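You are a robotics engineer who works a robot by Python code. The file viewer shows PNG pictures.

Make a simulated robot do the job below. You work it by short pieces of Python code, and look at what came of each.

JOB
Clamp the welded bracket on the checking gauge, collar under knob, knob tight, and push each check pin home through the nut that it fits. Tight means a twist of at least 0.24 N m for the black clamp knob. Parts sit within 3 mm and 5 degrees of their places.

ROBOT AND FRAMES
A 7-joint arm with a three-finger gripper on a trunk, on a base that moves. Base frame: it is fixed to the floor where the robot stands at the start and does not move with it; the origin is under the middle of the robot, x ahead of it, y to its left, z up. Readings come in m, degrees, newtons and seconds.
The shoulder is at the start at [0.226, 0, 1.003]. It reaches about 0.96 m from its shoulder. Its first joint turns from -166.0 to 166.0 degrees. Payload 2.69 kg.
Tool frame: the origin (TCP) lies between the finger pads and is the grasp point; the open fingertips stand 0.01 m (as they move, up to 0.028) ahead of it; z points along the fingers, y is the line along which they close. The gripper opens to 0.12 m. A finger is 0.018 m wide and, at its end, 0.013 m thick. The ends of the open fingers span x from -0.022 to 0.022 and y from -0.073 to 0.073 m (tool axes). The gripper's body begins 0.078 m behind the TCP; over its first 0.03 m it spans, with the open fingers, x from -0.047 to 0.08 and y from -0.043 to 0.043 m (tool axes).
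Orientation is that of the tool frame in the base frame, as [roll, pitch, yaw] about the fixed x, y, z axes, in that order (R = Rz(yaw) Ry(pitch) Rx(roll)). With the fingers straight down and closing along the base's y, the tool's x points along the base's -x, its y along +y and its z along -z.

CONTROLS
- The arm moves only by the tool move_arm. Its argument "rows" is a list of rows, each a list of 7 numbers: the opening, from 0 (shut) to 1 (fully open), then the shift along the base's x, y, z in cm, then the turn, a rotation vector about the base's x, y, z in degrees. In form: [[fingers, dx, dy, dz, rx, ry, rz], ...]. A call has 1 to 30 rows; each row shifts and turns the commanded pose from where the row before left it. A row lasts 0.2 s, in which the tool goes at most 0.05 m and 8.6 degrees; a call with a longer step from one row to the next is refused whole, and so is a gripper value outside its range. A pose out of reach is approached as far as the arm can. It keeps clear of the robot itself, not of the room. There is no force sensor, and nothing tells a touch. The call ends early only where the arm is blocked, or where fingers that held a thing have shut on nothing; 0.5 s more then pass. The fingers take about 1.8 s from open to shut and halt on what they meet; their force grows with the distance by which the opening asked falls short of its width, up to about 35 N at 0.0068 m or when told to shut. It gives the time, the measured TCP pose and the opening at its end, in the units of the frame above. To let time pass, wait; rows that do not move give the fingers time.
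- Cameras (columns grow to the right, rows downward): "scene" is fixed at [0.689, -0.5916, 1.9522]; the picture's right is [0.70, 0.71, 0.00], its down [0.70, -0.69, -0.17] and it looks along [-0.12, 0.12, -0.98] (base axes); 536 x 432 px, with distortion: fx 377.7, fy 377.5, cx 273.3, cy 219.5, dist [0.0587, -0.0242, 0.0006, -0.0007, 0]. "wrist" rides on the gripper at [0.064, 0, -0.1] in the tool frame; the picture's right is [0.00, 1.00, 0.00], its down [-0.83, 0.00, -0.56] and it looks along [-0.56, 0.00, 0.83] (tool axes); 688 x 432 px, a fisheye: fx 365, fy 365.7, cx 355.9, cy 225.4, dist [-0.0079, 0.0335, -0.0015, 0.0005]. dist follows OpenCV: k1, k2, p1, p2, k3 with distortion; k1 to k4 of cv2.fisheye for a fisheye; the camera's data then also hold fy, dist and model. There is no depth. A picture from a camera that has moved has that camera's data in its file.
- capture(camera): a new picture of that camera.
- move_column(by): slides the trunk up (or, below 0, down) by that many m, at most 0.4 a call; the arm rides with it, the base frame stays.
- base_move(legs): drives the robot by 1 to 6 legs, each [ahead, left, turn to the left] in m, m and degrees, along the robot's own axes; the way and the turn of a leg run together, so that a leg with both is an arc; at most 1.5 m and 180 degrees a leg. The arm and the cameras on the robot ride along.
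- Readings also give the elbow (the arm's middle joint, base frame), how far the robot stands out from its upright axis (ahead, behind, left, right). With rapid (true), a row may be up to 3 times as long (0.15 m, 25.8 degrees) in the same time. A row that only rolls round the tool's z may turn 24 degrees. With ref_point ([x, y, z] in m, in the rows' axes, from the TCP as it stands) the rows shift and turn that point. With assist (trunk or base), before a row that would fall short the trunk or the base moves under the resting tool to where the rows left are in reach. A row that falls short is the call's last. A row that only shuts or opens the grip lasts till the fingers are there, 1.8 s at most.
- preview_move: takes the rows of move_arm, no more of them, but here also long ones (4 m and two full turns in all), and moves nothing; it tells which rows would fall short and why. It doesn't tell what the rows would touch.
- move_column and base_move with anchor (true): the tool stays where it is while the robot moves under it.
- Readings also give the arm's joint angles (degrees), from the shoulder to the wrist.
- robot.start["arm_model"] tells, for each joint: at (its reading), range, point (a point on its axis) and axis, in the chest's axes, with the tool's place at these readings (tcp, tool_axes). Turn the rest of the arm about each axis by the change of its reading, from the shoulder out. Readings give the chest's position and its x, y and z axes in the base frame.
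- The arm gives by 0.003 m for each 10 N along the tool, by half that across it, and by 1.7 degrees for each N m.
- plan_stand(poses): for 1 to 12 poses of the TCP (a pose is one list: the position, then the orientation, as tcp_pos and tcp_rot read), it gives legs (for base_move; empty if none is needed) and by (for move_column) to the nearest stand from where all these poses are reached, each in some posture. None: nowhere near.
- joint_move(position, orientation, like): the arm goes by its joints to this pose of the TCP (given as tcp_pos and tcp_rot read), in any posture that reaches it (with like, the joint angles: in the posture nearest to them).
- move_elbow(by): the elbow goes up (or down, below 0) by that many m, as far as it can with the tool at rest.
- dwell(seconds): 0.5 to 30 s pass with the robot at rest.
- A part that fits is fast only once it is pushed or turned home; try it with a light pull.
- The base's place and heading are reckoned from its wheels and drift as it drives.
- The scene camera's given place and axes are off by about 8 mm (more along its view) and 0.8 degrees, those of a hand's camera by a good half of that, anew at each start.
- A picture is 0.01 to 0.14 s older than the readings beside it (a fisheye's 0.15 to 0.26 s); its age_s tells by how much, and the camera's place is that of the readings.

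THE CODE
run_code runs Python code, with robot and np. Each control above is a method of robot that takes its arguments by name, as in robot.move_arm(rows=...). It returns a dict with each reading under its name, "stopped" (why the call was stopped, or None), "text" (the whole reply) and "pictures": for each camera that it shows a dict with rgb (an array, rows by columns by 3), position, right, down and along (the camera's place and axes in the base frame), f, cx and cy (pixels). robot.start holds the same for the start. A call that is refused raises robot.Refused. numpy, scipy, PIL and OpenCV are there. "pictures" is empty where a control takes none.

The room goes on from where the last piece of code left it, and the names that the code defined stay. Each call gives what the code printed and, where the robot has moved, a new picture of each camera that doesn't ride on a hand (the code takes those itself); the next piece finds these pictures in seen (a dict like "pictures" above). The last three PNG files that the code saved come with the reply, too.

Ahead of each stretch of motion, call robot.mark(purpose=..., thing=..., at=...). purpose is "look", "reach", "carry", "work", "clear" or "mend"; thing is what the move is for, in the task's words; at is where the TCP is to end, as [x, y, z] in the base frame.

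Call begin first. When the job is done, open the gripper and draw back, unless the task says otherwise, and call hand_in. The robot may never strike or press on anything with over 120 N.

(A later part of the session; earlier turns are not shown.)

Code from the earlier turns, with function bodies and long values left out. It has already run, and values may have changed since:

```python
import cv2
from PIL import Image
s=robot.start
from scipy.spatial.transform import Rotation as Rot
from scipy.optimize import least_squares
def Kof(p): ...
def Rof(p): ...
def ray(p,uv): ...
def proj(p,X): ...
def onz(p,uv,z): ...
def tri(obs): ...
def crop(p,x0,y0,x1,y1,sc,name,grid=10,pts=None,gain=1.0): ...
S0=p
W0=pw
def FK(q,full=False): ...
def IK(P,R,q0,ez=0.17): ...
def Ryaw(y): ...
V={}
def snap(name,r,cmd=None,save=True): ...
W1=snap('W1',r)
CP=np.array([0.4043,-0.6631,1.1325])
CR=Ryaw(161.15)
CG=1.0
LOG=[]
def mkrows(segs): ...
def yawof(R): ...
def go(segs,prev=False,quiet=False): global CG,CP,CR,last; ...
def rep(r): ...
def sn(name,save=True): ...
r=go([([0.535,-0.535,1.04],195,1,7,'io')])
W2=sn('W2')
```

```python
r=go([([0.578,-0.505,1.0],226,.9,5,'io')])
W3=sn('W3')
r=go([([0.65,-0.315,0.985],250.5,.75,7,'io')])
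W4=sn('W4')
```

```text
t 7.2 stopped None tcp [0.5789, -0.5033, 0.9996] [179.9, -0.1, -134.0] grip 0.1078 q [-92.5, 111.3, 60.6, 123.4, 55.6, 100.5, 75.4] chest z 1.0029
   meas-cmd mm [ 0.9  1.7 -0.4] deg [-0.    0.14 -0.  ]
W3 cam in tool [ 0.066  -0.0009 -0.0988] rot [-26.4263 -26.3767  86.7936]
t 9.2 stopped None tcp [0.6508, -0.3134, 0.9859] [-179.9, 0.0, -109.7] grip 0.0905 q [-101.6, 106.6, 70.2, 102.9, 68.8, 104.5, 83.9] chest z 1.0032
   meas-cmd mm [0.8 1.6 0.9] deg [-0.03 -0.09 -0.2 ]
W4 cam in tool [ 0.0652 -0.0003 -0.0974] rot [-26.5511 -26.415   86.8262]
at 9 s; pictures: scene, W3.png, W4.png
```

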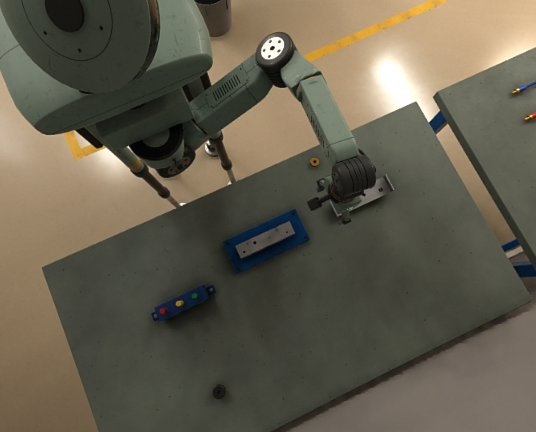

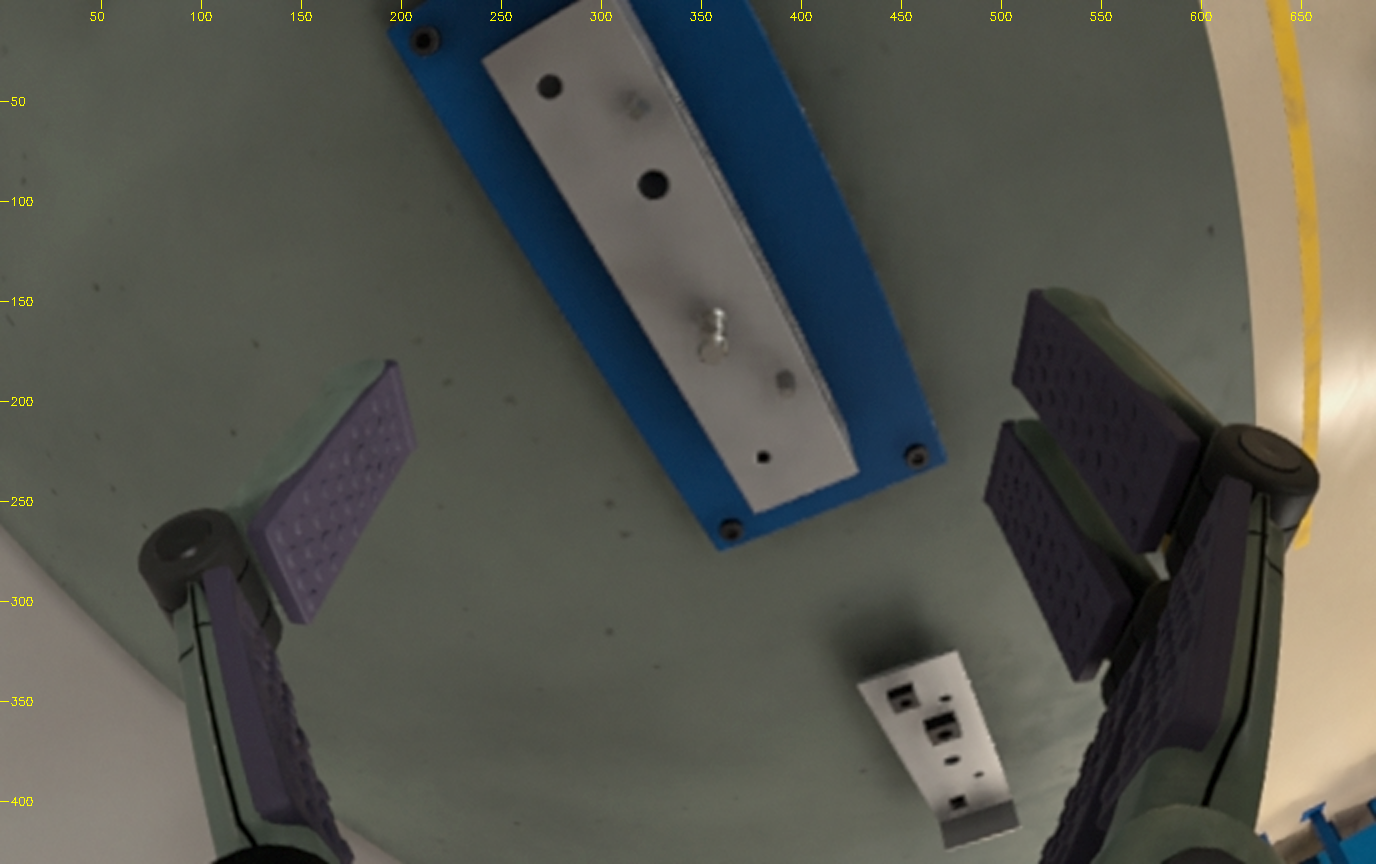

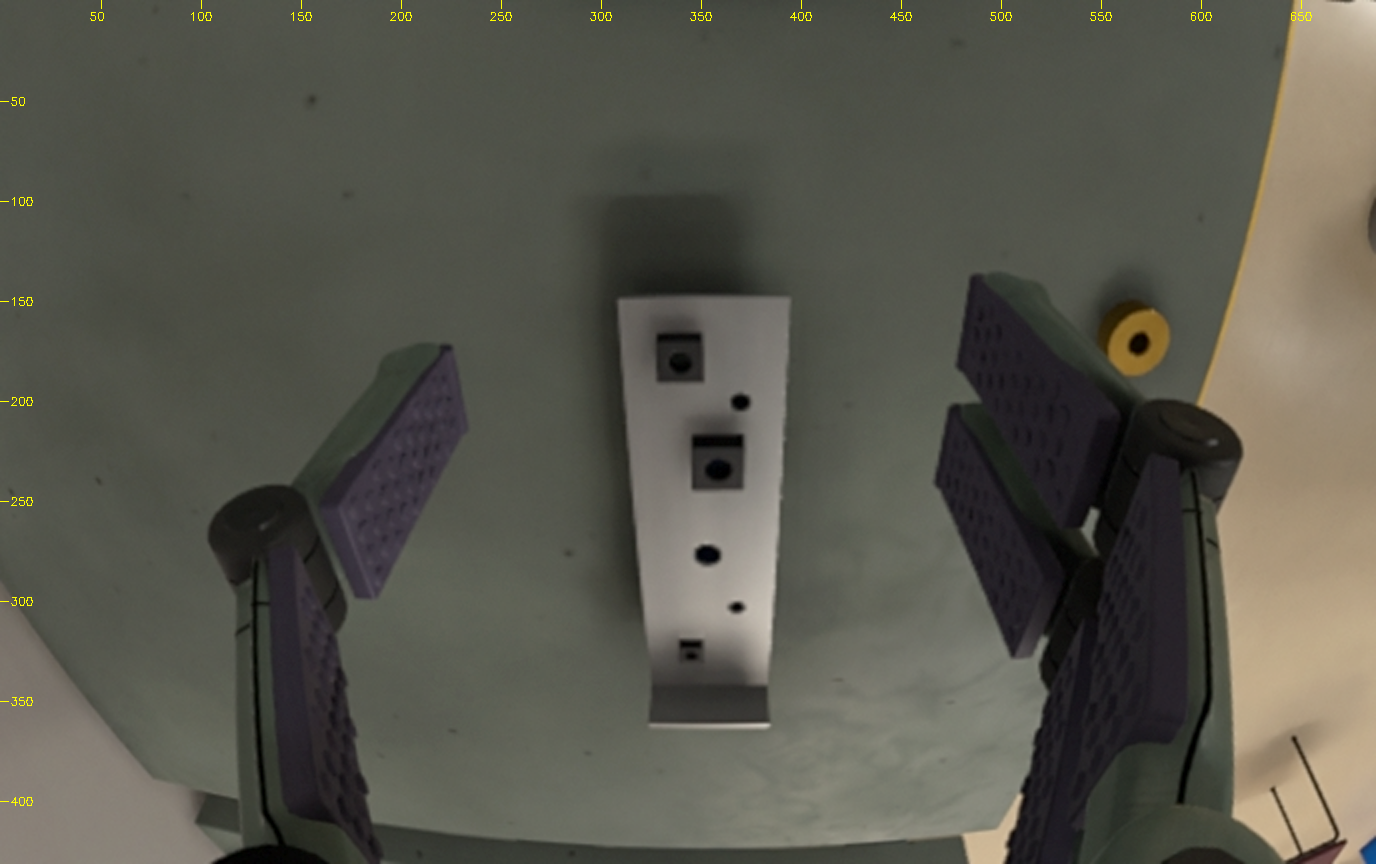

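```python
from scipy.ndimage import map_coordinates, gaussian_filter
def gray(p): return p['rgb'].astype(float)@np.array([.3,.59,.11])
def blob(p,uv,rad,sign=-1,full=False,img=None):
    g=gray(p) if img is None else img
    c=np.array(uv,float)
    for it in range(3):
        pts=[]
        for a in np.linspace(0,2*np.pi,36,endpoint=False):
            rr=np.arange(0,rad*1.6+2,.1);d=np.array([np.cos(a),np.sin(a)])
            v=map_coordinates(g,[c[1]+rr*d[1],c[0]+rr*d[0]],order=1,mode='nearest')*(-sign)
            lo=np.min(v[:max(5,int(rad*5))]);hi=np.median(v[-12:]);m=(lo+hi)/2
            i=np.argmax(v>m)
            if i>0: pts.append(c+d*(rr[i-1]+.1*(m-v[i-1])/(v[i]-v[i-1])))
        pts=np.array(pts,np.float32);e=cv2.fitEllipse(pts);c=np.array(e[0])
    return (c,e,pts) if full else c
V['W0']=W0;V['S0']=S0
OBS={}
def add(v,n,uv,rad=None,sig=None):
    c=blob(V[v],uv,rad) if rad else np.array(uv,float)
    if np.linalg.norm(c-uv)>1.5: print('moved',v,n,uv,c)
    OBS[(v,n)]=(c,sig or (.25 if rad else .7))
add('W1','gA',(484.7,202.7),2.5);add('W1','gB',(517.5,194.7),3);add('W1','b1',(454.5,152));add('W1','b2',(445.7,214));add('W1','b3',(608.7,163.3));add('W1','L1',(678,191.8))
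add('W2','gA',(294.5,145.5),4.5);add('W2','gB',(349,160.5),5.5);add('W2','gC',(440,234),3)
add('W3','gA',(274.7,43),6);add('W3','gB',(326.5,92),7.5);add('W3','gC',(381.5,228.3),3.3)
add('W3','L1',(472.5,349),2.3);add('W3','H',(476,380),3);add('W3','L2',(489,387),1.7)
add('W4','L1',(370,200.7),4.5);add('W4','H',(353.5,277),5.5);add('W4','L2',(368,303.5),3.5)
add('W0','gA',(20,221.5),1.5,.4);add('W0','gB',(35.7,222.5),2,.4);add('W0','gC',(86,247.5),1.3,.4);add('W0','L1',(210.7,269.5),1.8);add('W0','H',(254.5,288.3),2.7);add('W0','L2',(275,288.3),1.8)
add('S0','gA',(243.7,251.3),1.3,.3);add('S0','gB',(254.3,242.2),1.6,.3);add('S0','gC',(286.4,231.6),1.1,.3);add('S0','L1',(342.1,200.1),1.1,.3);add('S0','H',(363.3,194.2),1.7,.3);add('S0','L2',(369.8,187.2),1.1,.3)
for k,v in OBS.items(): print(k,v)
crop(W2,220,20,530,280,5,'a.png',gain=1.5)
crop(W3,290,30,480,280,5,'b.png',gain=1.5)
crop(W4,290,135,420,375,5,'c.png',gain=1.5)
for n in ['W1','W2','W3','W4']:
    p=V[n];P,R=FK(p['q']);Rc=np.array(V['W2']['chax']).T
    print(n,(Rc@P+np.array([.15475,-.4942,1.0029])-p['cmd'][0])*1000,np.degrees(Rot.from_matrix(Rc@R@p['cmd'][1].T).as_rotvec()),p['chest'], 'cam',p['cmd'][1].T@(p['position']-p['cmd'][0]),np.degrees(Rot.from_matrix(p['cmd'][1].T@Rof(p)).as_rotvec()))
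```

```text
('W1', 'gA') (array([484.9149, 202.9774]), 0.25)
('W1', 'gB') (array([517.7373, 194.976 ]), 0.25)
('W1', 'b1') (array([454.5, 152. ]), 0.7)
('W1', 'b2') (array([445.7, 214. ]), 0.7)
('W1', 'b3') (array([608.7, 163.3]), 0.7)
('W1', 'L1') (array([678. , 191.8]), 0.7)
('W2', 'gA') (array([294.5629, 145.5805]), 0.25)
('W2', 'gB') (array([348.863 , 160.5141]), 0.25)
('W2', 'gC') (array([440.0839, 233.9721]), 0.25)
('W3', 'gA') (array([274.5846,  42.9507]), 0.25)
('W3', 'gB') (array([326.4365,  91.9649]), 0.25)
('W3', 'gC') (array([381.282 , 228.1522]), 0.25)
('W3', 'L1') (array([472.4701, 348.7557]), 0.25)
('W3', 'H') (array([475.614 , 379.7853]), 0.25)
('W3', 'L2') (array([489.0276, 386.7171]), 0.25)
('W4', 'L1') (array([369.9178, 200.6441]), 0.25)
('W4', 'H') (array([353.3992, 277.0594]), 0.25)
('W4', 'L2') (array([368.0347, 303.2325]), 0.25)
('W0', 'gA') (array([ 19.8379, 221.694 ]), 0.4)
('W0', 'gB') (array([ 35.8388, 222.6626]), 0.4)
('W0', 'gC') (array([ 85.7661, 247.5423]), 0.4)
('W0', 'L1') (array([210.6611, 269.4377]), 0.25)
('W0', 'H') (array([254.5086, 288.5076]), 0.25)
('W0', 'L2') (array([275.174 , 288.3792]), 0.25)
('S0', 'gA') (array([243.6968, 251.4729]), 0.3)
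('S0', 'gB') (array([254.3976, 242.2268]), 0.3)
('S0', 'gC') (array([286.4355, 231.6414]), 0.3)
('S0', 'L1') (array([342.0682, 200.1233]), 0.3)
('S0', 'H') (array([363.3789, 194.2587]), 0.3)
('S0', 'L2') (array([369.8401, 187.3331]), 0.3)
W1 [0.2617 1.7589 0.7871] [ 0.0391 -0.0735  0.0698] [ 0.1548 -0.4943  1.0029] cam [ 0.0639 -0.0001 -0.0988] [-26.5938 -26.3352  86.7969]
W2 [-1.2454  1.0982 -1.0361] [-0.0142 -0.0961  0.1565] [ 0.1547 -0.494   1.0025] cam [ 0.0659 -0.0016 -0.097 ] [-26.7249 -26.3594  86.6824]
W3 [ 0.5068  2.0023 -0.5702] [0.0065 0.045  0.0022] [ 0.1548 -0.494   1.0029] cam [ 0.0639 -0.0006 -0.0985] [-26.4268 -26.2247  86.8397]
W4 [0.7647 2.8242 0.1116] [ 0.0039 -0.1448 -0.1575] [ 0.1547 -0.494   1.0032] cam [ 0.0634 -0.0002 -0.0983] [-26.439  -26.5473  86.9895]
at 9 s; pictures: a.png, b.png, c.png
```

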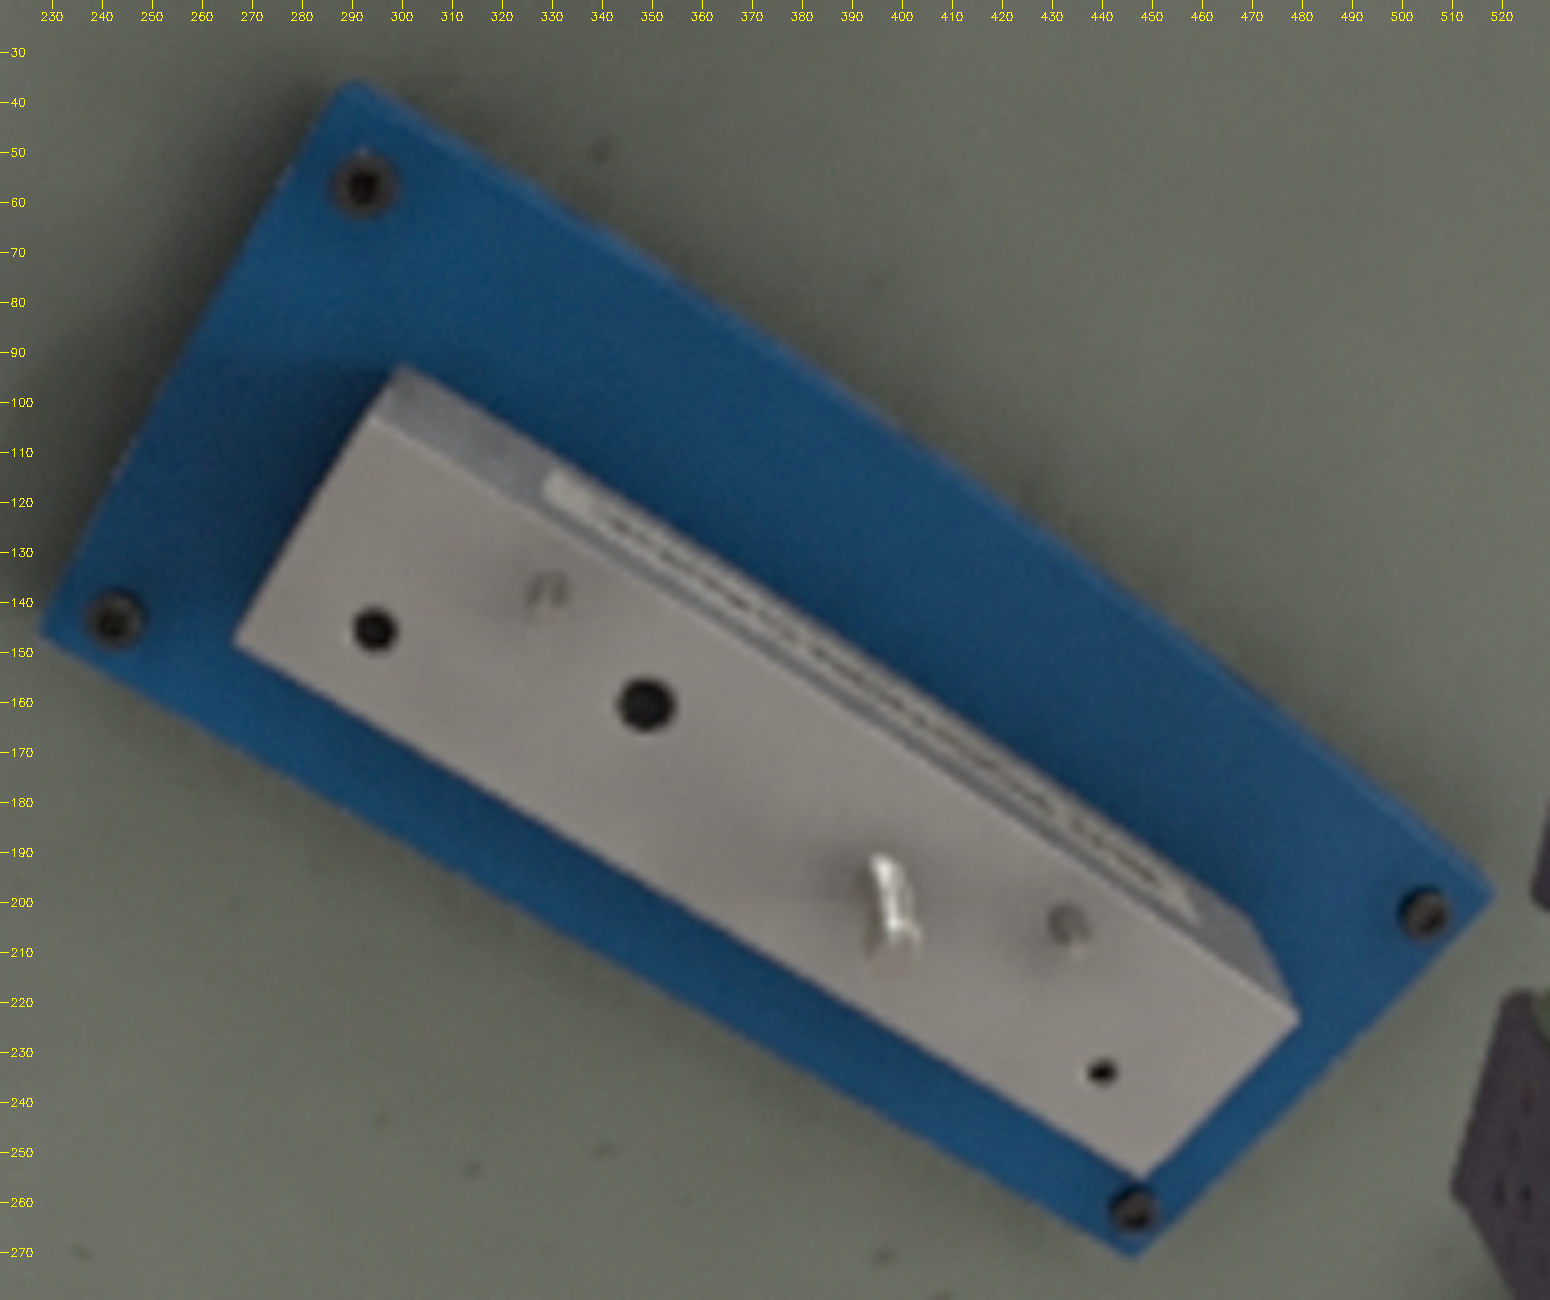

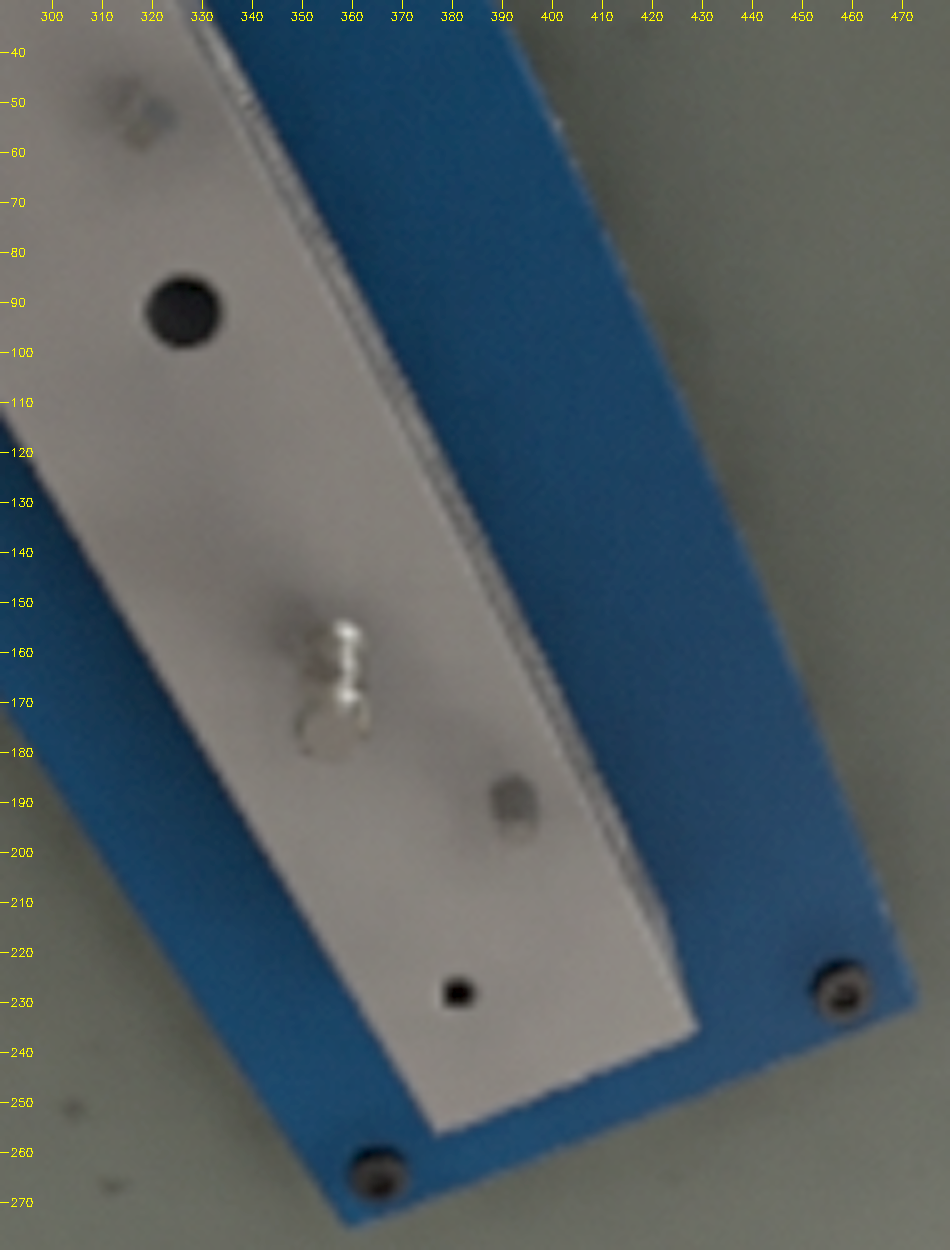

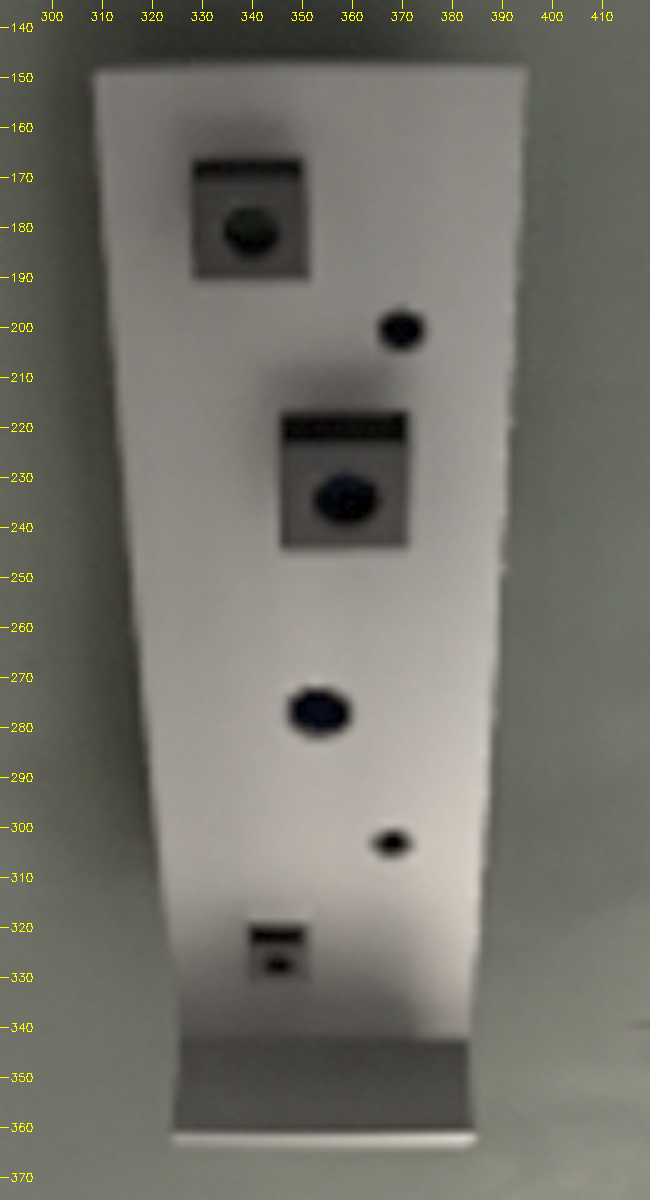

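```python
for v,n,uv in [('W2','b1',(292.4,56.8)),('W2','b2',(242.5,143.7)),('W2','b3',(504.8,202.7)),('W2','b4',(446.3,262.2)),('W3','b2',(211.5,20.2)),('W3','b3',(458.3,228.5)),('W3','b4',(365.2,265.4)),
  ('W2','c1',(293.8,102.3)),('W2','c2',(266,147.8)),('W2','c3',(479.7,223.3)),('W2','c4',(448,255.3)),('W3','c3',(429.3,235.3)),('W3','c4',(376.8,256.8)),('W3','c2',(240.5,29.7)),('W1','c1',(474.8,180.5)),('W1','c2',(468.8,212.4)),
  ('W4','k1',(308.2,148.6)),('W4','k2',(395.2,147.8)),('W3','k1',(428.5,342.3)),('W3','k2',(479,325.2)),('W1','k1',(653,213.3)),('W1','k2',(666,181)),('S0','k1',(337,216.5)),('S0','k2',(329,201)),
  ('S0','b1',(227,242.8)),('S0','b2',(237.8,268)),('S0','b3',(293,212.8)),('S0','b4',(304.8,237)),('W0','b1',(11.2,180.7)),('W0','b3',(119.3,219.3)),
  ('S0','col',(314.3,161.3)),('W0','col',(213.7,167.1)),('W2','col',(650.9,183.3)),('W4','col',(569.3,171.5)),
  ('S0','knob',(218.1,391.5)),('W1','knob',(309.8,357.5)),('W2','knob',(41.3,261.7)),
  ('S0','red',(162,310.7)),('W1','red',(248,254.3)),('S0','yel',(178,303.1)),('W1','yel',(288.3,255.2)),('S0','grn',(194,295.3)),('W1','grn',(330.5,255.7)),('W2','yel',(22.5,85.5)),('W2','grn',(63.5,109.7))]:
    add(v,n,uv,sig=.5 if v=='S0' else .7)
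LEV={n:'gtop' for n in ['gA','gB','gC','c1','c2','c3','c4']}
LEV.update({n:'bolt' for n in ['b1','b2','b3','b4']});LEV.update({n:'brtop' for n in ['L1','L2','H','k1','k2']});LEV.update({n:'pintop' for n in ['red','yel','grn']})
HE0t=np.array([0.0645,0,-0.099]);HE0R=Rot.from_rotvec(np.radians([-26.47,-26.42,86.83])).as_matrix()
def rv(x): return Rot.from_rotvec(x).as_matrix()
def lg(R): return Rot.from_matrix(R).as_rotvec()
def mkcam(p,t,R):
    q=dict(p);q['position']=t;q['right'],q['down'],q['along']=R[:,0],R[:,1],R[:,2];return q
W0['tcp']=np.array(s['tcp_pos']);W0['rot']=np.array(s['tcp_rot']);W0['cmd']=(W0['tcp'],Ryaw(180))
EXTRA=[]
def BA(sc=(.7,.15),sr=(.6,.1),sk=(.9,.15),verbose=True):
    global C,X,HE,TP,Z,SOL
    views=sorted({v for v,n in OBS});cnt={}
    for v,n in OBS: cnt[n]=cnt.get(n,0)+1
    names=sorted(n for n in cnt if cnt[n]>1);levs=sorted({LEV[n] for n in names if n in LEV})
    idx={};x0=[]
    def reg(k,val): idx[k]=slice(len(x0),len(x0)+len(val));x0.extend(val)
    reg('he',[0]*6);reg('off',[0]*6);reg('koff',[0]*6)
    for v in views: reg(v,[0]*6)
    P0={n:tri([(C[v] if 'C' in globals() and v in C else V[v],OBS[(v,m)][0]) for v,m in OBS if m==n])[0] for n in names}
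    for l in levs: reg('z'+l,[np.median([P0[n][2] for n in names if LEV.get(n)==l])*1000])
    for n in names: reg('p'+n,list(P0[n][:2]*1000) if n in LEV else list(P0[n]*1000))
    byv={v:[n for n in names if (v,n) in OBS] for v in views}
    uvs={v:np.array([OBS[(v,n)][0] for n in byv[v]]) for v in views};sgs={v:np.array([OBS[(v,n)][1] for n in byv[v]]) for v in views}
    Rm={v:Rot.from_euler('xyz',V[v]['rot'],degrees=True).as_matrix() for v in views if v[0]!='S'};Rk={v:Rof(V[v]) for v in views}
    D=np.pi/180
    def unpack(x):
        h=x[idx['he']];he=(HE0t+h[:3]/1000,rv(h[3:]*D)@HE0R);cams={};tp={}
        for v in views:
            d=x[idx[v]];p=V[v]
            if v[0]=='S': cams[v]=mkcam(p,p['position']+d[:3]/1000,rv(d[3:]*D)@Rk[v])
            else:
                t=p['cmd'][0]+d[:3]/1000;R=rv(d[3:]*D)@p['cmd'][1];tp[v]=(t,R);cams[v]=mkcam(p,t+R@he[0],R@he[1])
        Xs={n:(np.r_[x[idx['p'+n]],x[idx['z'+LEV[n]]]] if n in LEV else x[idx['p'+n]])/1000 for n in names}
        return he,cams,tp,Xs
    def f(x):
        he,cams,tp,Xs=unpack(x);res=[];h=x[idx['he']];o=x[idx['off']];ko=x[idx['koff']]
        res+=[h[:3]/3.5,h[3:]/.45,o[:3]/1.5,o[3:]/.2,ko[:3]/1,ko[3:]/.2]
        for v in views:
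            d=x[idx[v]];p=V[v]
            if v[0]=='S': res+=[d[:3]/15,d[3:]/1]
            elif v=='W0': res+=[d[:3]/[10,10,.7],d[3:]/[.12,.12,1]]
            else:
                t,R=tp[v]
                if not p.get('contact'): res+=[(d[:3]-o[:3])/sc[0],(d[3:]-p['cmd'][1]@o[3:])/sc[1]]
                res+=[(t-p['tcp'])*1000/sr[0],lg(R@Rm[v].T)/D/sr[1],(t+R@(HE0t+ko[:3]/1000)-p['position'])*1000/sk[0],lg(R@rv(ko[3:]*D)@HE0R@Rk[v].T)/D/sk[1]]
            if byv[v]: res.append(((proj(cams[v],np.array([Xs[n] for n in byv[v]]))-uvs[v])/sgs[v][:,None]).ravel())
        for e in EXTRA: res.append(np.atleast_1d(e(he,cams,tp,Xs)))
        return np.concatenate(res)
    o=least_squares(f,np.array(x0,float),loss='soft_l1',f_scale=2,max_nfev=25,x_scale='jac')
    HE,C,TP,X=unpack(o.x);Z={l:o.x[idx['z'+l]][0]/1000 for l in levs}
    sd=np.sqrt(np.diag(np.linalg.inv(o.jac.T@o.jac)));SOL=(o,idx,sd)
    print('cost',round(o.cost*2,1),'n',len(o.fun)-len(o.x),'HE',o.x[idx['he']].round(2),'+-',sd[idx['he']].round(2));print('off',o.x[idx['off']].round(2),{l:(round(Z[l],4),round(sd[idx['z'+l]][0],1)) for l in Z})
    for v in views:
        e=proj(C[v],np.array([X[n] for n in byv[v]]))-uvs[v]
        if verbose: print(v,o.x[idx[v]].round(2),len(e),'rms',np.sqrt((e**2).mean()).round(2),[(n,ee.round(1)) for n,ee in zip(byv[v],e) if np.linalg.norm(ee)>1.5])
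BA()
for n in X: print(n,X[n])
```

```text
cost 250.9 n 150 HE [ 0.27  4.22  0.31  0.02 -0.08  0.64] +- [1.43 1.43 3.42 0.12 0.16 0.3 ]
off [ 0.5   0.24  0.04 -0.01 -0.01  0.  ] {'bolt': (np.float64(0.8776), np.float64(3.8)), 'brtop': (np.float64(0.887), np.float64(3.7)), 'gtop': (np.float64(0.9051), np.float64(3.8)), 'pintop': (np.float64(0.9269), np.float64(3.9))}
S0 [ 7.26 18.33 -0.23 -0.05  0.09  0.39] 17 rms 0.21 []
W0 [ 3.96  1.1  -0.37  0.13  0.03  0.81] 9 rms 0.25 []
W1 [ 0.72  1.    0.24  0.11 -0.06  0.28] 14 rms 0.45 []
W2 [ 0.62 -1.39 -2.08 -0.1  -0.04  0.21] 15 rms 0.3 []
W3 [ 0.14 -0.61  0.6   0.03  0.11 -1.48] 14 rms 0.34 []
W4 [ 0.63  2.39  0.54  0.02 -0.07 -0.09] 6 rms 0.28 []
H [ 0.6874 -0.206   0.887 ]
L1 [ 0.656  -0.2622  0.887 ]
L2 [ 0.686  -0.1768  0.887 ]
b1 [ 0.5152 -0.5843  0.8776]
b2 [ 0.5895 -0.61    0.8776]
b3 [ 0.5838 -0.3873  0.8776]
b4 [ 0.658  -0.4127  0.8776]
c1 [ 0.5398 -0.5737  0.9051]
c2 [ 0.5763 -0.5862  0.9051]
c3 [ 0.5945 -0.4165  0.9051]
c4 [ 0.6311 -0.4289  0.9051]
col [ 0.5159 -0.2318  0.8747]
gA [ 0.5701 -0.5671  0.9051]
gB [ 0.5718 -0.5284  0.9051]
gC [ 0.6127 -0.444   0.9051]
grn [ 0.566  -0.7419  0.9269]
k1 [ 0.6785 -0.3075  0.887 ]
k2 [ 0.6308 -0.2907  0.887 ]
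knob [ 0.7893 -0.8676  0.8816]
red [ 0.5363 -0.8279  0.9269]
yel [ 0.5515 -0.7849  0.9269]
at 9 s; pictures: none, as the robot has not moved
```

```python
print([ (n,V[n]['age_s']) for n in V])
W4b=sn('W4b',False)
for n,rad in [('L1',4.5),('H',5.5),('L2',3.5)]:
    print(n,blob(W4b,OBS[('W4',n)][0],rad)-OBS[('W4',n)][0])
print(W4b['position']-W4['position'],W4b['age_s'])
a=robot.capture(camera='wrist');print(a.keys());a=a['pictures']['wrist']
print(np.std(a['rgb'].astype(float)-W4b['rgb']),a['position']-W4b['position'])
```

```text
[('W1', 0.233), ('W2', 0.253), ('W3', 0.256), ('W4', 0.259), ('W0', 0.233), ('S0', 0.053)]
W4b cam in tool [ 0.0652 -0.0003 -0.0974] rot [-26.5511 -26.415   86.8262]
L1 [-0.0012  0.0008]
H [-0.0016 -0.0051]
L2 [-0.0005 -0.0042]
[0. 0. 0.] 0.259
dict_keys(['stopped', 'text', 'taken', 'pictures'])
1.8220818920992774 [0. 0. 0.]
at 9 s; pictures: none, as the robot has not moved
```

```python
import inspect,time
LAG={'W2':(np.r_[(V['W1']['cmd'][0]-V['W2']['cmd'][0])*1000,0,0,-33.85],.02),'W3':(np.r_[(V['W2']['cmd'][0]-V['W3']['cmd'][0])*1000,0,0,-31],.06)}
from scipy.sparse import lil_matrix
def BA(sc=(.7,.15),sr=(.6,.1),sk=(.9,.15),verbose=True):
    global C,X,HE,TP,Z,SOL
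    views=sorted({v for v,n in OBS},key=lambda v:list(V).index(v));cnt={}
    for v,n in OBS: cnt[n]=cnt.get(n,0)+1
    names=sorted(n for n in cnt if cnt[n]>1);levs=sorted({LEV[n] for n in names if n in LEV})
    idx={};x0=[]
    def reg(k,val):
        if k in SOL[1] and len(SOL[0].x[SOL[1][k]])==len(val) and k[0]!='p': val=SOL[0].x[SOL[1][k]]
        idx[k]=slice(len(x0),len(x0)+len(val));x0.extend(val)
    reg('he',[0]*6);reg('off',[0]*6);reg('koff',[0]*6)
    for v in views: reg(v,[0]*6)
    for v in LAG: reg('lag'+v,[0])
    P0={n:tri([(C[v] if v in C else V[v],OBS[(v,m)][0]) for v,m in OBS if m==n])[0] for n in names}
    for l in levs: reg('z'+l,[np.median([P0[n][2] for n in names if LEV.get(n)==l])*1000])
    for n in names:
        if n in LEV and LEV[n] in Z:
            v=[v for v,m in OBS if m==n][0];P0[n]=onz(C.get(v,V[v]),OBS[(v,n)][0],Z[LEV[n]])
        reg('p'+n,list(P0[n][:2]*1000) if n in LEV else list(P0[n]*1000))
    byv={v:[n for n in names if (v,n) in OBS] for v in views}
    uvs={v:np.array([OBS[(v,n)][0] for n in byv[v]]) for v in views};sgs={v:np.array([OBS[(v,n)][1] for n in byv[v]]) for v in views}
    Rm={v:Rot.from_euler('xyz',V[v]['rot'],degrees=True).as_matrix() for v in views if v[0]!='S'};Rk={v:Rof(V[v]) for v in views}
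    D=np.pi/180
    PI=np.array([[idx['p'+n].start,idx['p'+n].start+1,idx['z'+LEV[n]].start if n in LEV else idx['p'+n].start+2] for n in names]);VI={v:PI[[names.index(n) for n in byv[v]]] for v in views}
    def cam(x,v):
        h=x[idx['he']];d=x[idx[v]];p=V[v]
        if v[0]=='S': return mkcam(p,p['position']+d[:3]/1000,rv(d[3:]*D)@Rk[v]),None
        t=p['cmd'][0]+d[:3]/1000;R=rv(d[3:]*D)@p['cmd'][1]
        return mkcam(p,t+R@(HE0t+h[:3]/1000),R@rv(h[3:]*D)@HE0R),(t,R)
    def fv(x,v):
        h=x[idx['he']];o=x[idx['off']];ko=x[idx['koff']]
        if v is None:
            return np.concatenate([h[:3]/3.5,h[3:]/.45,o[:3]/1.5,o[3:]/.2,ko[:3]/1,ko[3:]/.2]+[np.atleast_1d(e((HE0t+h[:3]/1000,rv(h[3:]*D)@HE0R))) for e in EXTRA])
        c,tp=cam(x,v);d=x[idx[v]];p=V[v];res=[]
        if v[0]=='S': res+=[d[:3]/15,d[3:]/1]
        elif v=='W0': res+=[d[:3]/[10,10,.7],d[3:]/[.12,.12,1]]
        else:
            t,R=tp
            if v in LAG:
                l=x[idx['lag'+v]];res.append(l);d=d-l*LAG[v][1]*LAG[v][0];t=p['cmd'][0]+d[:3]/1000;R=rv(d[3:]*D)@p['cmd'][1]
            if not p.get('contact'): res+=[(d[:3]-o[:3])/sc[0],(d[3:]-p['cmd'][1]@o[3:])/sc[1]]
            res+=[(t-p['tcp'])*1000/sr[0],lg(R@Rm[v].T)/D/sr[1],(t+R@(HE0t+ko[:3]/1000)-p['position'])*1000/sk[0],lg(R@rv(ko[3:]*D)@HE0R@Rk[v].T)/D/sk[1]]
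        if byv[v]: res.append(((proj(c,x[VI[v]]/1000)-uvs[v])/sgs[v][:,None]).ravel())
        return np.concatenate(res)
    def f(x): return np.concatenate([fv(x,v) for v in [None]+views])
    def jac(x):
        Js=[]
        for v in [None]+views:
            r0=fv(x,v);J=np.zeros((len(r0),len(x)));cols=set(range(18))
            if v:
                cols|=set(range(idx[v].start,idx[v].stop))|set(VI[v].ravel())
                if v in LAG: cols.add(idx['lag'+v].start)
            for c in cols:
                y=x.copy();y[c]+=1e-4;J[:,c]=(fv(y,v)-r0)/1e-4
            Js.append(J)
        return np.vstack(Js)
    o=least_squares(f,np.array(x0,float),jac=jac,loss='soft_l1',f_scale=2,max_nfev=15,x_scale='jac',ftol=1e-5)
    h=o.x[idx['he']];HE=(HE0t+h[:3]/1000,rv(h[3:]*D)@HE0R);C={};TP={}
    for v in views: C[v],TP[v]=cam(o.x,v)
    X={n:o.x[PI[i]]/1000 for i,n in enumerate(names)};Z={l:float(o.x[idx['z'+l]][0]/1000) for l in levs}
    sd=np.sqrt(np.diag(np.linalg.inv(o.jac.T@o.jac)));SOL=(o,idx,sd)
    print('cost',round(o.cost*2,1),'n',len(o.fun)-len(o.x),'HE',o.x[idx['he']].round(2),'+-',sd[idx['he']].round(2));print('off',o.x[idx['off']].round(2),{l:(round(Z[l],4),float(round(sd[idx['z'+l]][0],1))) for l in Z})
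    for v in views:
        if not byv[v]: continue
        e=proj(C[v],np.array([X[n] for n in byv[v]]))-uvs[v]
        if verbose is True or (verbose and v in verbose): print(v,o.x[idx[v]].round(2),len(e),'rms',np.sqrt((e**2).mean()).round(2),[(n,ee.round(1)) for n,ee in zip(byv[v],e) if np.linalg.norm(ee)>1.5])
BA()
from scipy.ndimage import minimum_filter,maximum_filter,median_filter
def specks(p,thr=3.0):
    g=gray(p);s1=gaussian_filter(g,1.0);bg=cv2.medianBlur(np.clip(g,0,255).astype(np.uint8),15).astype(float);bg=gaussian_filter(bg,2);d=bg-s1
    im=gaussian_filter(p['rgb'].astype(float),(1,1,0));tab=(im[...,1]>=im[...,0]-1)&(im[...,1]>im[...,2]+2)&(im[...,1]-im[...,0]<10)&(im[...,1]>45)
    tab=minimum_filter(tab,13);out=[]
    for y,x in zip(*np.where((d==maximum_filter(d,7))&(d>thr)&tab)):
        if y<6 or x<6 or y>g.shape[0]-7 or x>g.shape[1]-7: continue
        w=np.clip(d[y-4:y+5,x-4:x+5]-.4*d[y,x],0,None);yy,xx=np.mgrid[-4:5,-4:5]
        if np.ptp(bg[y-5:y+6,x-5:x+6])>8: continue
        out.append((x+(w*xx).sum()/w.sum(),y+(w*yy).sum()/w.sum(),d[y,x]))
    return np.array(out).reshape(-1,3)
SP={v:specks(V[v]) for v in C}
print({v:len(SP[v]) for v in SP})
from scipy.spatial import cKDTree
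for z in np.arange(.85,.872,.002):
    P={v:onz(C[v],SP[v][:,:2],z) for v in SP};n=0
    for a in P:
        for b in P:
            if a<b: n+=(cKDTree(P[a]).query(P[b])[0]<.002).sum()
    print(round(z,3),n)
```

```text
cost 58.7 n 150 HE [-0.02  3.44 -0.1   0.03  0.08  0.48] +- [1.34 1.41 3.42 0.12 0.16 0.28]
off [ 0.46  0.55 -0.14 -0.04  0.   -0.03] {'bolt': (0.8799, 3.8), 'brtop': (0.8886, 3.7), 'gtop': (0.9075, 3.7), 'pintop': (0.9304, 3.9)}
W1 [ 0.55  0.62  0.19  0.15 -0.07  0.07] 14 rms 0.3 []
W2 [-1.22 -2.22 -0.82 -0.01 -0.04 -0.23] 15 rms 0.31 []
W3 [-2.52 -1.48  2.87  0.    0.12 -2.15] 14 rms 0.26 []
W4 [ 0.53  1.69  0.49  0.01 -0.04 -0.18] 6 rms 0.25 []
W0 [ 6.16  1.75  0.2  -0.03 -0.02  0.16] 9 rms 0.14 []
S0 [ 3.89  8.   -3.96  0.41  0.08 -0.08] 17 rms 0.12 []
{'W1': 44, 'W2': 38, 'W3': 27, 'W4': 40, 'W0': 25, 'S0': 34}
0.85 5
0.852 10
0.854 13
0.856 15
0.858 19
0.86 21
0.862 37
0.864 66
0.866 98
0.868 59
0.87 34
0.872 22
at 9 s; pictures: none, as the robot has not moved
```

```python
def match_specks(z,tol=1.6):
    for k in [k for k in OBS if k[1].startswith('sp')]: del OBS[k]
    cl=[]
    for v in C:
        if v not in SP: SP[v]=specks(V[v])
    items=[]
    for v in C:
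        if not len(SP[v]): continue
        P=onz(C[v],SP[v][:,:2],z)
        for p_,s_ in zip(P,SP[v]):
            d=p_-C[v]['position'];dist=np.linalg.norm(d)
            if d@C[v]['along']>0 and dist<1.6 and -d[2]/dist>.3: items.append((dist,v,p_,s_))
    items.sort(key=lambda a:a[0])
    for dist,v,p_,s_ in items:
        best=None
        for c in cl:
            if v in c['o'] or np.linalg.norm(c['p']-p_)>.005: continue
            if np.linalg.norm(proj(C[v],c['p'])-s_[:2])<(tol if v[0]!='S' else .8): best=c
        if best: best['o'][v]=s_
        else: cl.append({'p':p_,'o':{v:s_}})
    n=0
    for c in cl:
        if len(c['o'])>1:
            for v,s_ in c['o'].items(): OBS[(v,'sp%d'%n)]=(s_[:2],.25 if s_[2]>6 else .4)
            LEV['sp%d'%n]='tab';n+=1
    print(n,'specks')
match_specks(.8657);BA()
for n in X:
    if not n.startswith('sp'): print(n,X[n])
def az(d): return np.degrees(np.arctan2(d[1],d[0]))
print('gauge az',az(X['c3']-X['c1']),az(X['c4']-X['c2']),np.linalg.norm(X['c3']-X['c1']),np.linalg.norm(X['c3']-X['c4']),'bracket az',az(X['L2']-X['L1']),az(X['k2']-X['k1'])-90,np.linalg.norm(X['k1']-X['k2']))
def circ(v,uv,rad,z,sign=-1,img=None):
    c,e,pts=blob(C[v],uv,rad,sign,True,img);P=onz(C[v],pts,z)[:,:2]
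    o=least_squares(lambda x:(np.linalg.norm(P-x[:2],axis=1)-x[2])*1000,np.r_[P.mean(0),.003],loss='soft_l1',f_scale=.1)
    return o.x[:2],round(o.x[2]*2000,2),round(o.fun.std(),2)
for n,rad in [('gA',6),('gB',7.5),('gC',3.3)]: print(n,circ('W3',OBS[('W3',n)][0],rad,Z['gtop']))
for n,rad in [('L1',4.5),('H',5.5),('L2',3.5)]: print(n,circ('W4',OBS[('W4',n)][0],rad,Z['brtop']))
print('stud top',tri([(C['W3'],(356,175.2)),(C['W2'],(398,210.5)),(C['W0'],(50,241.8))]))
print('loc2 top',tri([(C['W3'],(393,196.5)),(C['W2'],(434.5,209)),(C['W0'],(68.5,236.5))]))
print('flange',tri([(C['W4'],(324,363)),(C['W3'],(472.5,424)),(C['W0'],(303.5,326)),(C['S0'],(393.5,189.5))]))
print('riser',onz(C['W0'],[(213,256),(295,279)],Z['tab']))
crop(W4,130,120,570,340,3,'a.png',grid=20,gain=1.6)
```

```text
50 specks
cost 88.5 n 293 HE [-0.17  4.62 -0.26  0.08  0.11  0.42] +- [1.17 1.03 3.42 0.06 0.06 0.26]
off [ 0.46  0.59 -0.17 -0.02  0.01 -0.02] {'bolt': (0.8806, 3.6), 'brtop': (0.8888, 3.6), 'gtop': (0.9083, 3.6), 'pintop': (0.931, 3.6), 'tab': (0.8665, 3.6)}
W1 [ 0.44  0.71  0.28  0.14 -0.07  0.11] 42 rms 0.19 []
W2 [-0.85 -2.05 -1.52 -0.09 -0.   -0.22] 43 rms 0.14 []
W3 [-2.31 -1.3   2.51  0.03  0.07 -2.09] 34 rms 0.2 []
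W4 [ 0.39  1.61  0.73 -0.03 -0.01 -0.17] 15 rms 0.14 []
W0 [ 3.86 -0.09  0.61  0.05 -0.07  0.33] 20 rms 0.11 []
S0 [ 0.74  6.16 -6.88  0.56 -0.04 -0.04] 43 rms 0.12 []
H [ 0.6859 -0.2083  0.8888]
L1 [ 0.6547 -0.264   0.8888]
L2 [ 0.6845 -0.1793  0.8888]
b1 [ 0.5126 -0.5844  0.8806]
b2 [ 0.5861 -0.6103  0.8806]
b3 [ 0.5814 -0.3888  0.8806]
b4 [ 0.6549 -0.4146  0.8806]
c1 [ 0.5371 -0.5738  0.9083]
c2 [ 0.5729 -0.5865  0.9083]
c3 [ 0.5918 -0.4183  0.9083]
c4 [ 0.628  -0.4308  0.9083]
col [ 0.5151 -0.2334  0.8759]
gA [ 0.5669 -0.5674  0.9083]
gB [ 0.5687 -0.5291  0.9083]
gC [ 0.6097 -0.4455  0.9083]
grn [ 0.5622 -0.7399  0.931 ]
k1 [ 0.6771 -0.3088  0.8888]
k2 [ 0.6296 -0.2921  0.8888]
knob [ 0.7821 -0.8648  0.8856]
red [ 0.5328 -0.8248  0.931 ]
yel [ 0.5478 -0.7823  0.931 ]
gauge az 70.61845034495558 70.53993141360678 0.16485912169660838 0.0382682663953845 bracket az 70.59247792377838 70.6424917211144 0.05031899641650682
gA (array([ 0.5669, -0.5674]), np.float64(6.55), np.float64(0.05))
gB (array([ 0.5688, -0.529 ]), np.float64(8.16), np.float64(0.04))
gC (array([ 0.6097, -0.4455]), np.float64(4.23), np.float64(0.09))
L1 (array([ 0.6547, -0.264 ]), np.float64(5.87), np.float64(0.08))
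H (array([ 0.6859, -0.2083]), np.float64(9.52), np.float64(0.1))
L2 (array([ 0.6846, -0.1792]), np.float64(5.66), np.float64(0.07))
stud top (array([ 0.5867, -0.49  ,  0.9286]), [array([-0.1, -0.2]), array([ 0.1, -0.1]), array([0. , 0.1])])
loc2 top (array([ 0.5857, -0.4611,  0.9163]), [array([-0.1, -0.6]), array([0.2, 0.4]), array([0., 0.])])
flange (array([ 0.7352, -0.1439,  0.9087]), [array([-0.1, -1.3]), array([-0.1,  0.8]), array([ 0. , -0.2]), array([ 0.1, -0.2])])
riser [[ 0.6498 -0.2668  0.8665]
 [ 0.6871 -0.1558  0.8665]]
at 9 s; pictures: a.png
```

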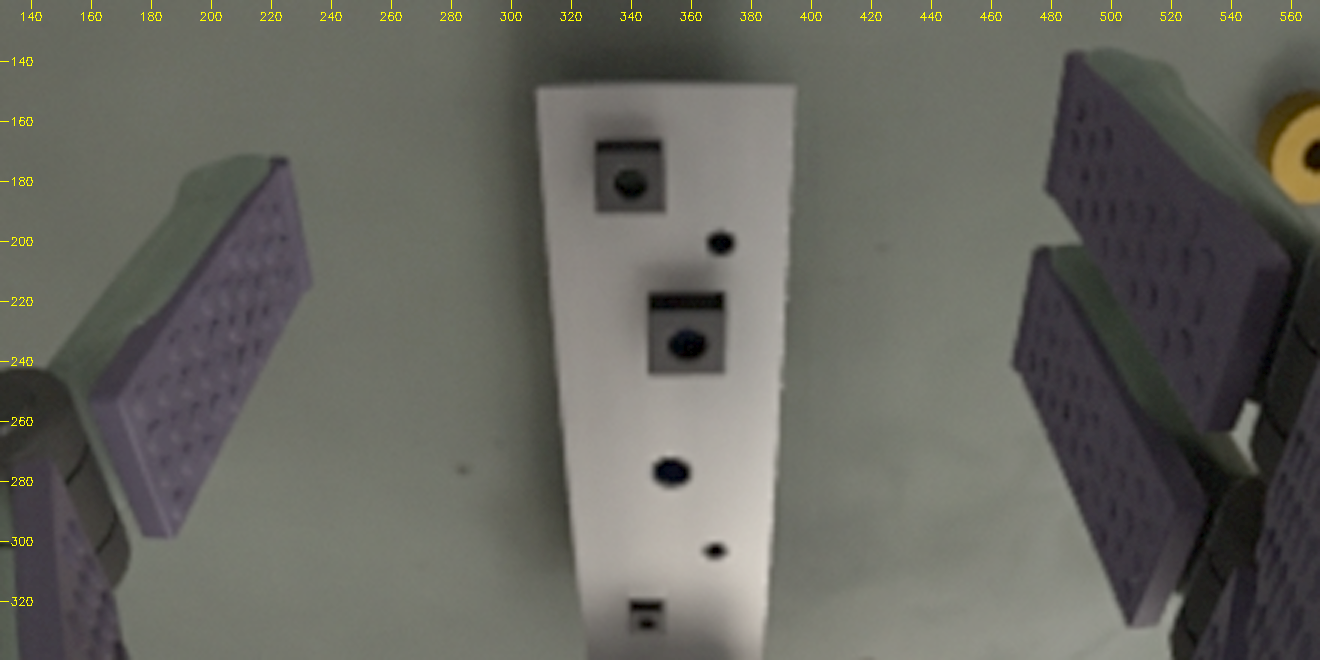

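```python
avg=np.mean([V[n]['rgb'].astype(float) for n in ['W1']],0).astype(np.uint8)
a=crop(W1,130,170,210,270,8,None,gain=1.7);b=crop(W2,495,140,585,270,8,None,gain=1.9)
im=np.zeros((1040,1360,3),np.uint8);im[:800,:640]=a;im[:,640:]=b;Image.fromarray(im).save('a.png')
def tcam(he=None):
    he=he or HE
    return mkcam(W1,he[0],he[1])
def ony(c,uv,y):
    d=ray(c,uv);o=c['position'];return o+d*((y-o[1])/d[:,1])[:,None]
c=tcam()
print(ony(c,[(177,188.5),(189,231),(107,276),(130,323)],-.06));print(ony(c,[(536,151.5),(526,199),(520.5,218),(510,258.5),(618,238),(596,290),(581,320),(560,352)],.06))
print(ony(c,[(225.5,172),(234,215)],-.045));print(ony(c,[(485,137),(478,183),(474,202.5),(467,241.5)],.045))
```

```text
[[ 0.009  -0.06    0.0077]
 [-0.0097 -0.06    0.0079]
 [ 0.0098 -0.06   -0.0409]
 [-0.0075 -0.06   -0.0415]]
[[ 0.0266  0.06   -0.0016]
 [ 0.0101  0.06   -0.0023]
 [ 0.0025  0.06   -0.002 ]
 [-0.0144  0.06   -0.0028]
 [ 0.0265  0.06   -0.0473]
 [ 0.0122  0.06   -0.048 ]
 [ 0.0023  0.06   -0.0483]
 [-0.0116  0.06   -0.0474]]
[[ 0.0087 -0.045   0.0206]
 [-0.0106 -0.045   0.0208]]
[[ 0.0276  0.045   0.0061]
 [ 0.0113  0.045   0.0057]
 [ 0.0035  0.045   0.0062]
 [-0.0126  0.045   0.0055]]
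at 9 s; pictures: a.png
```

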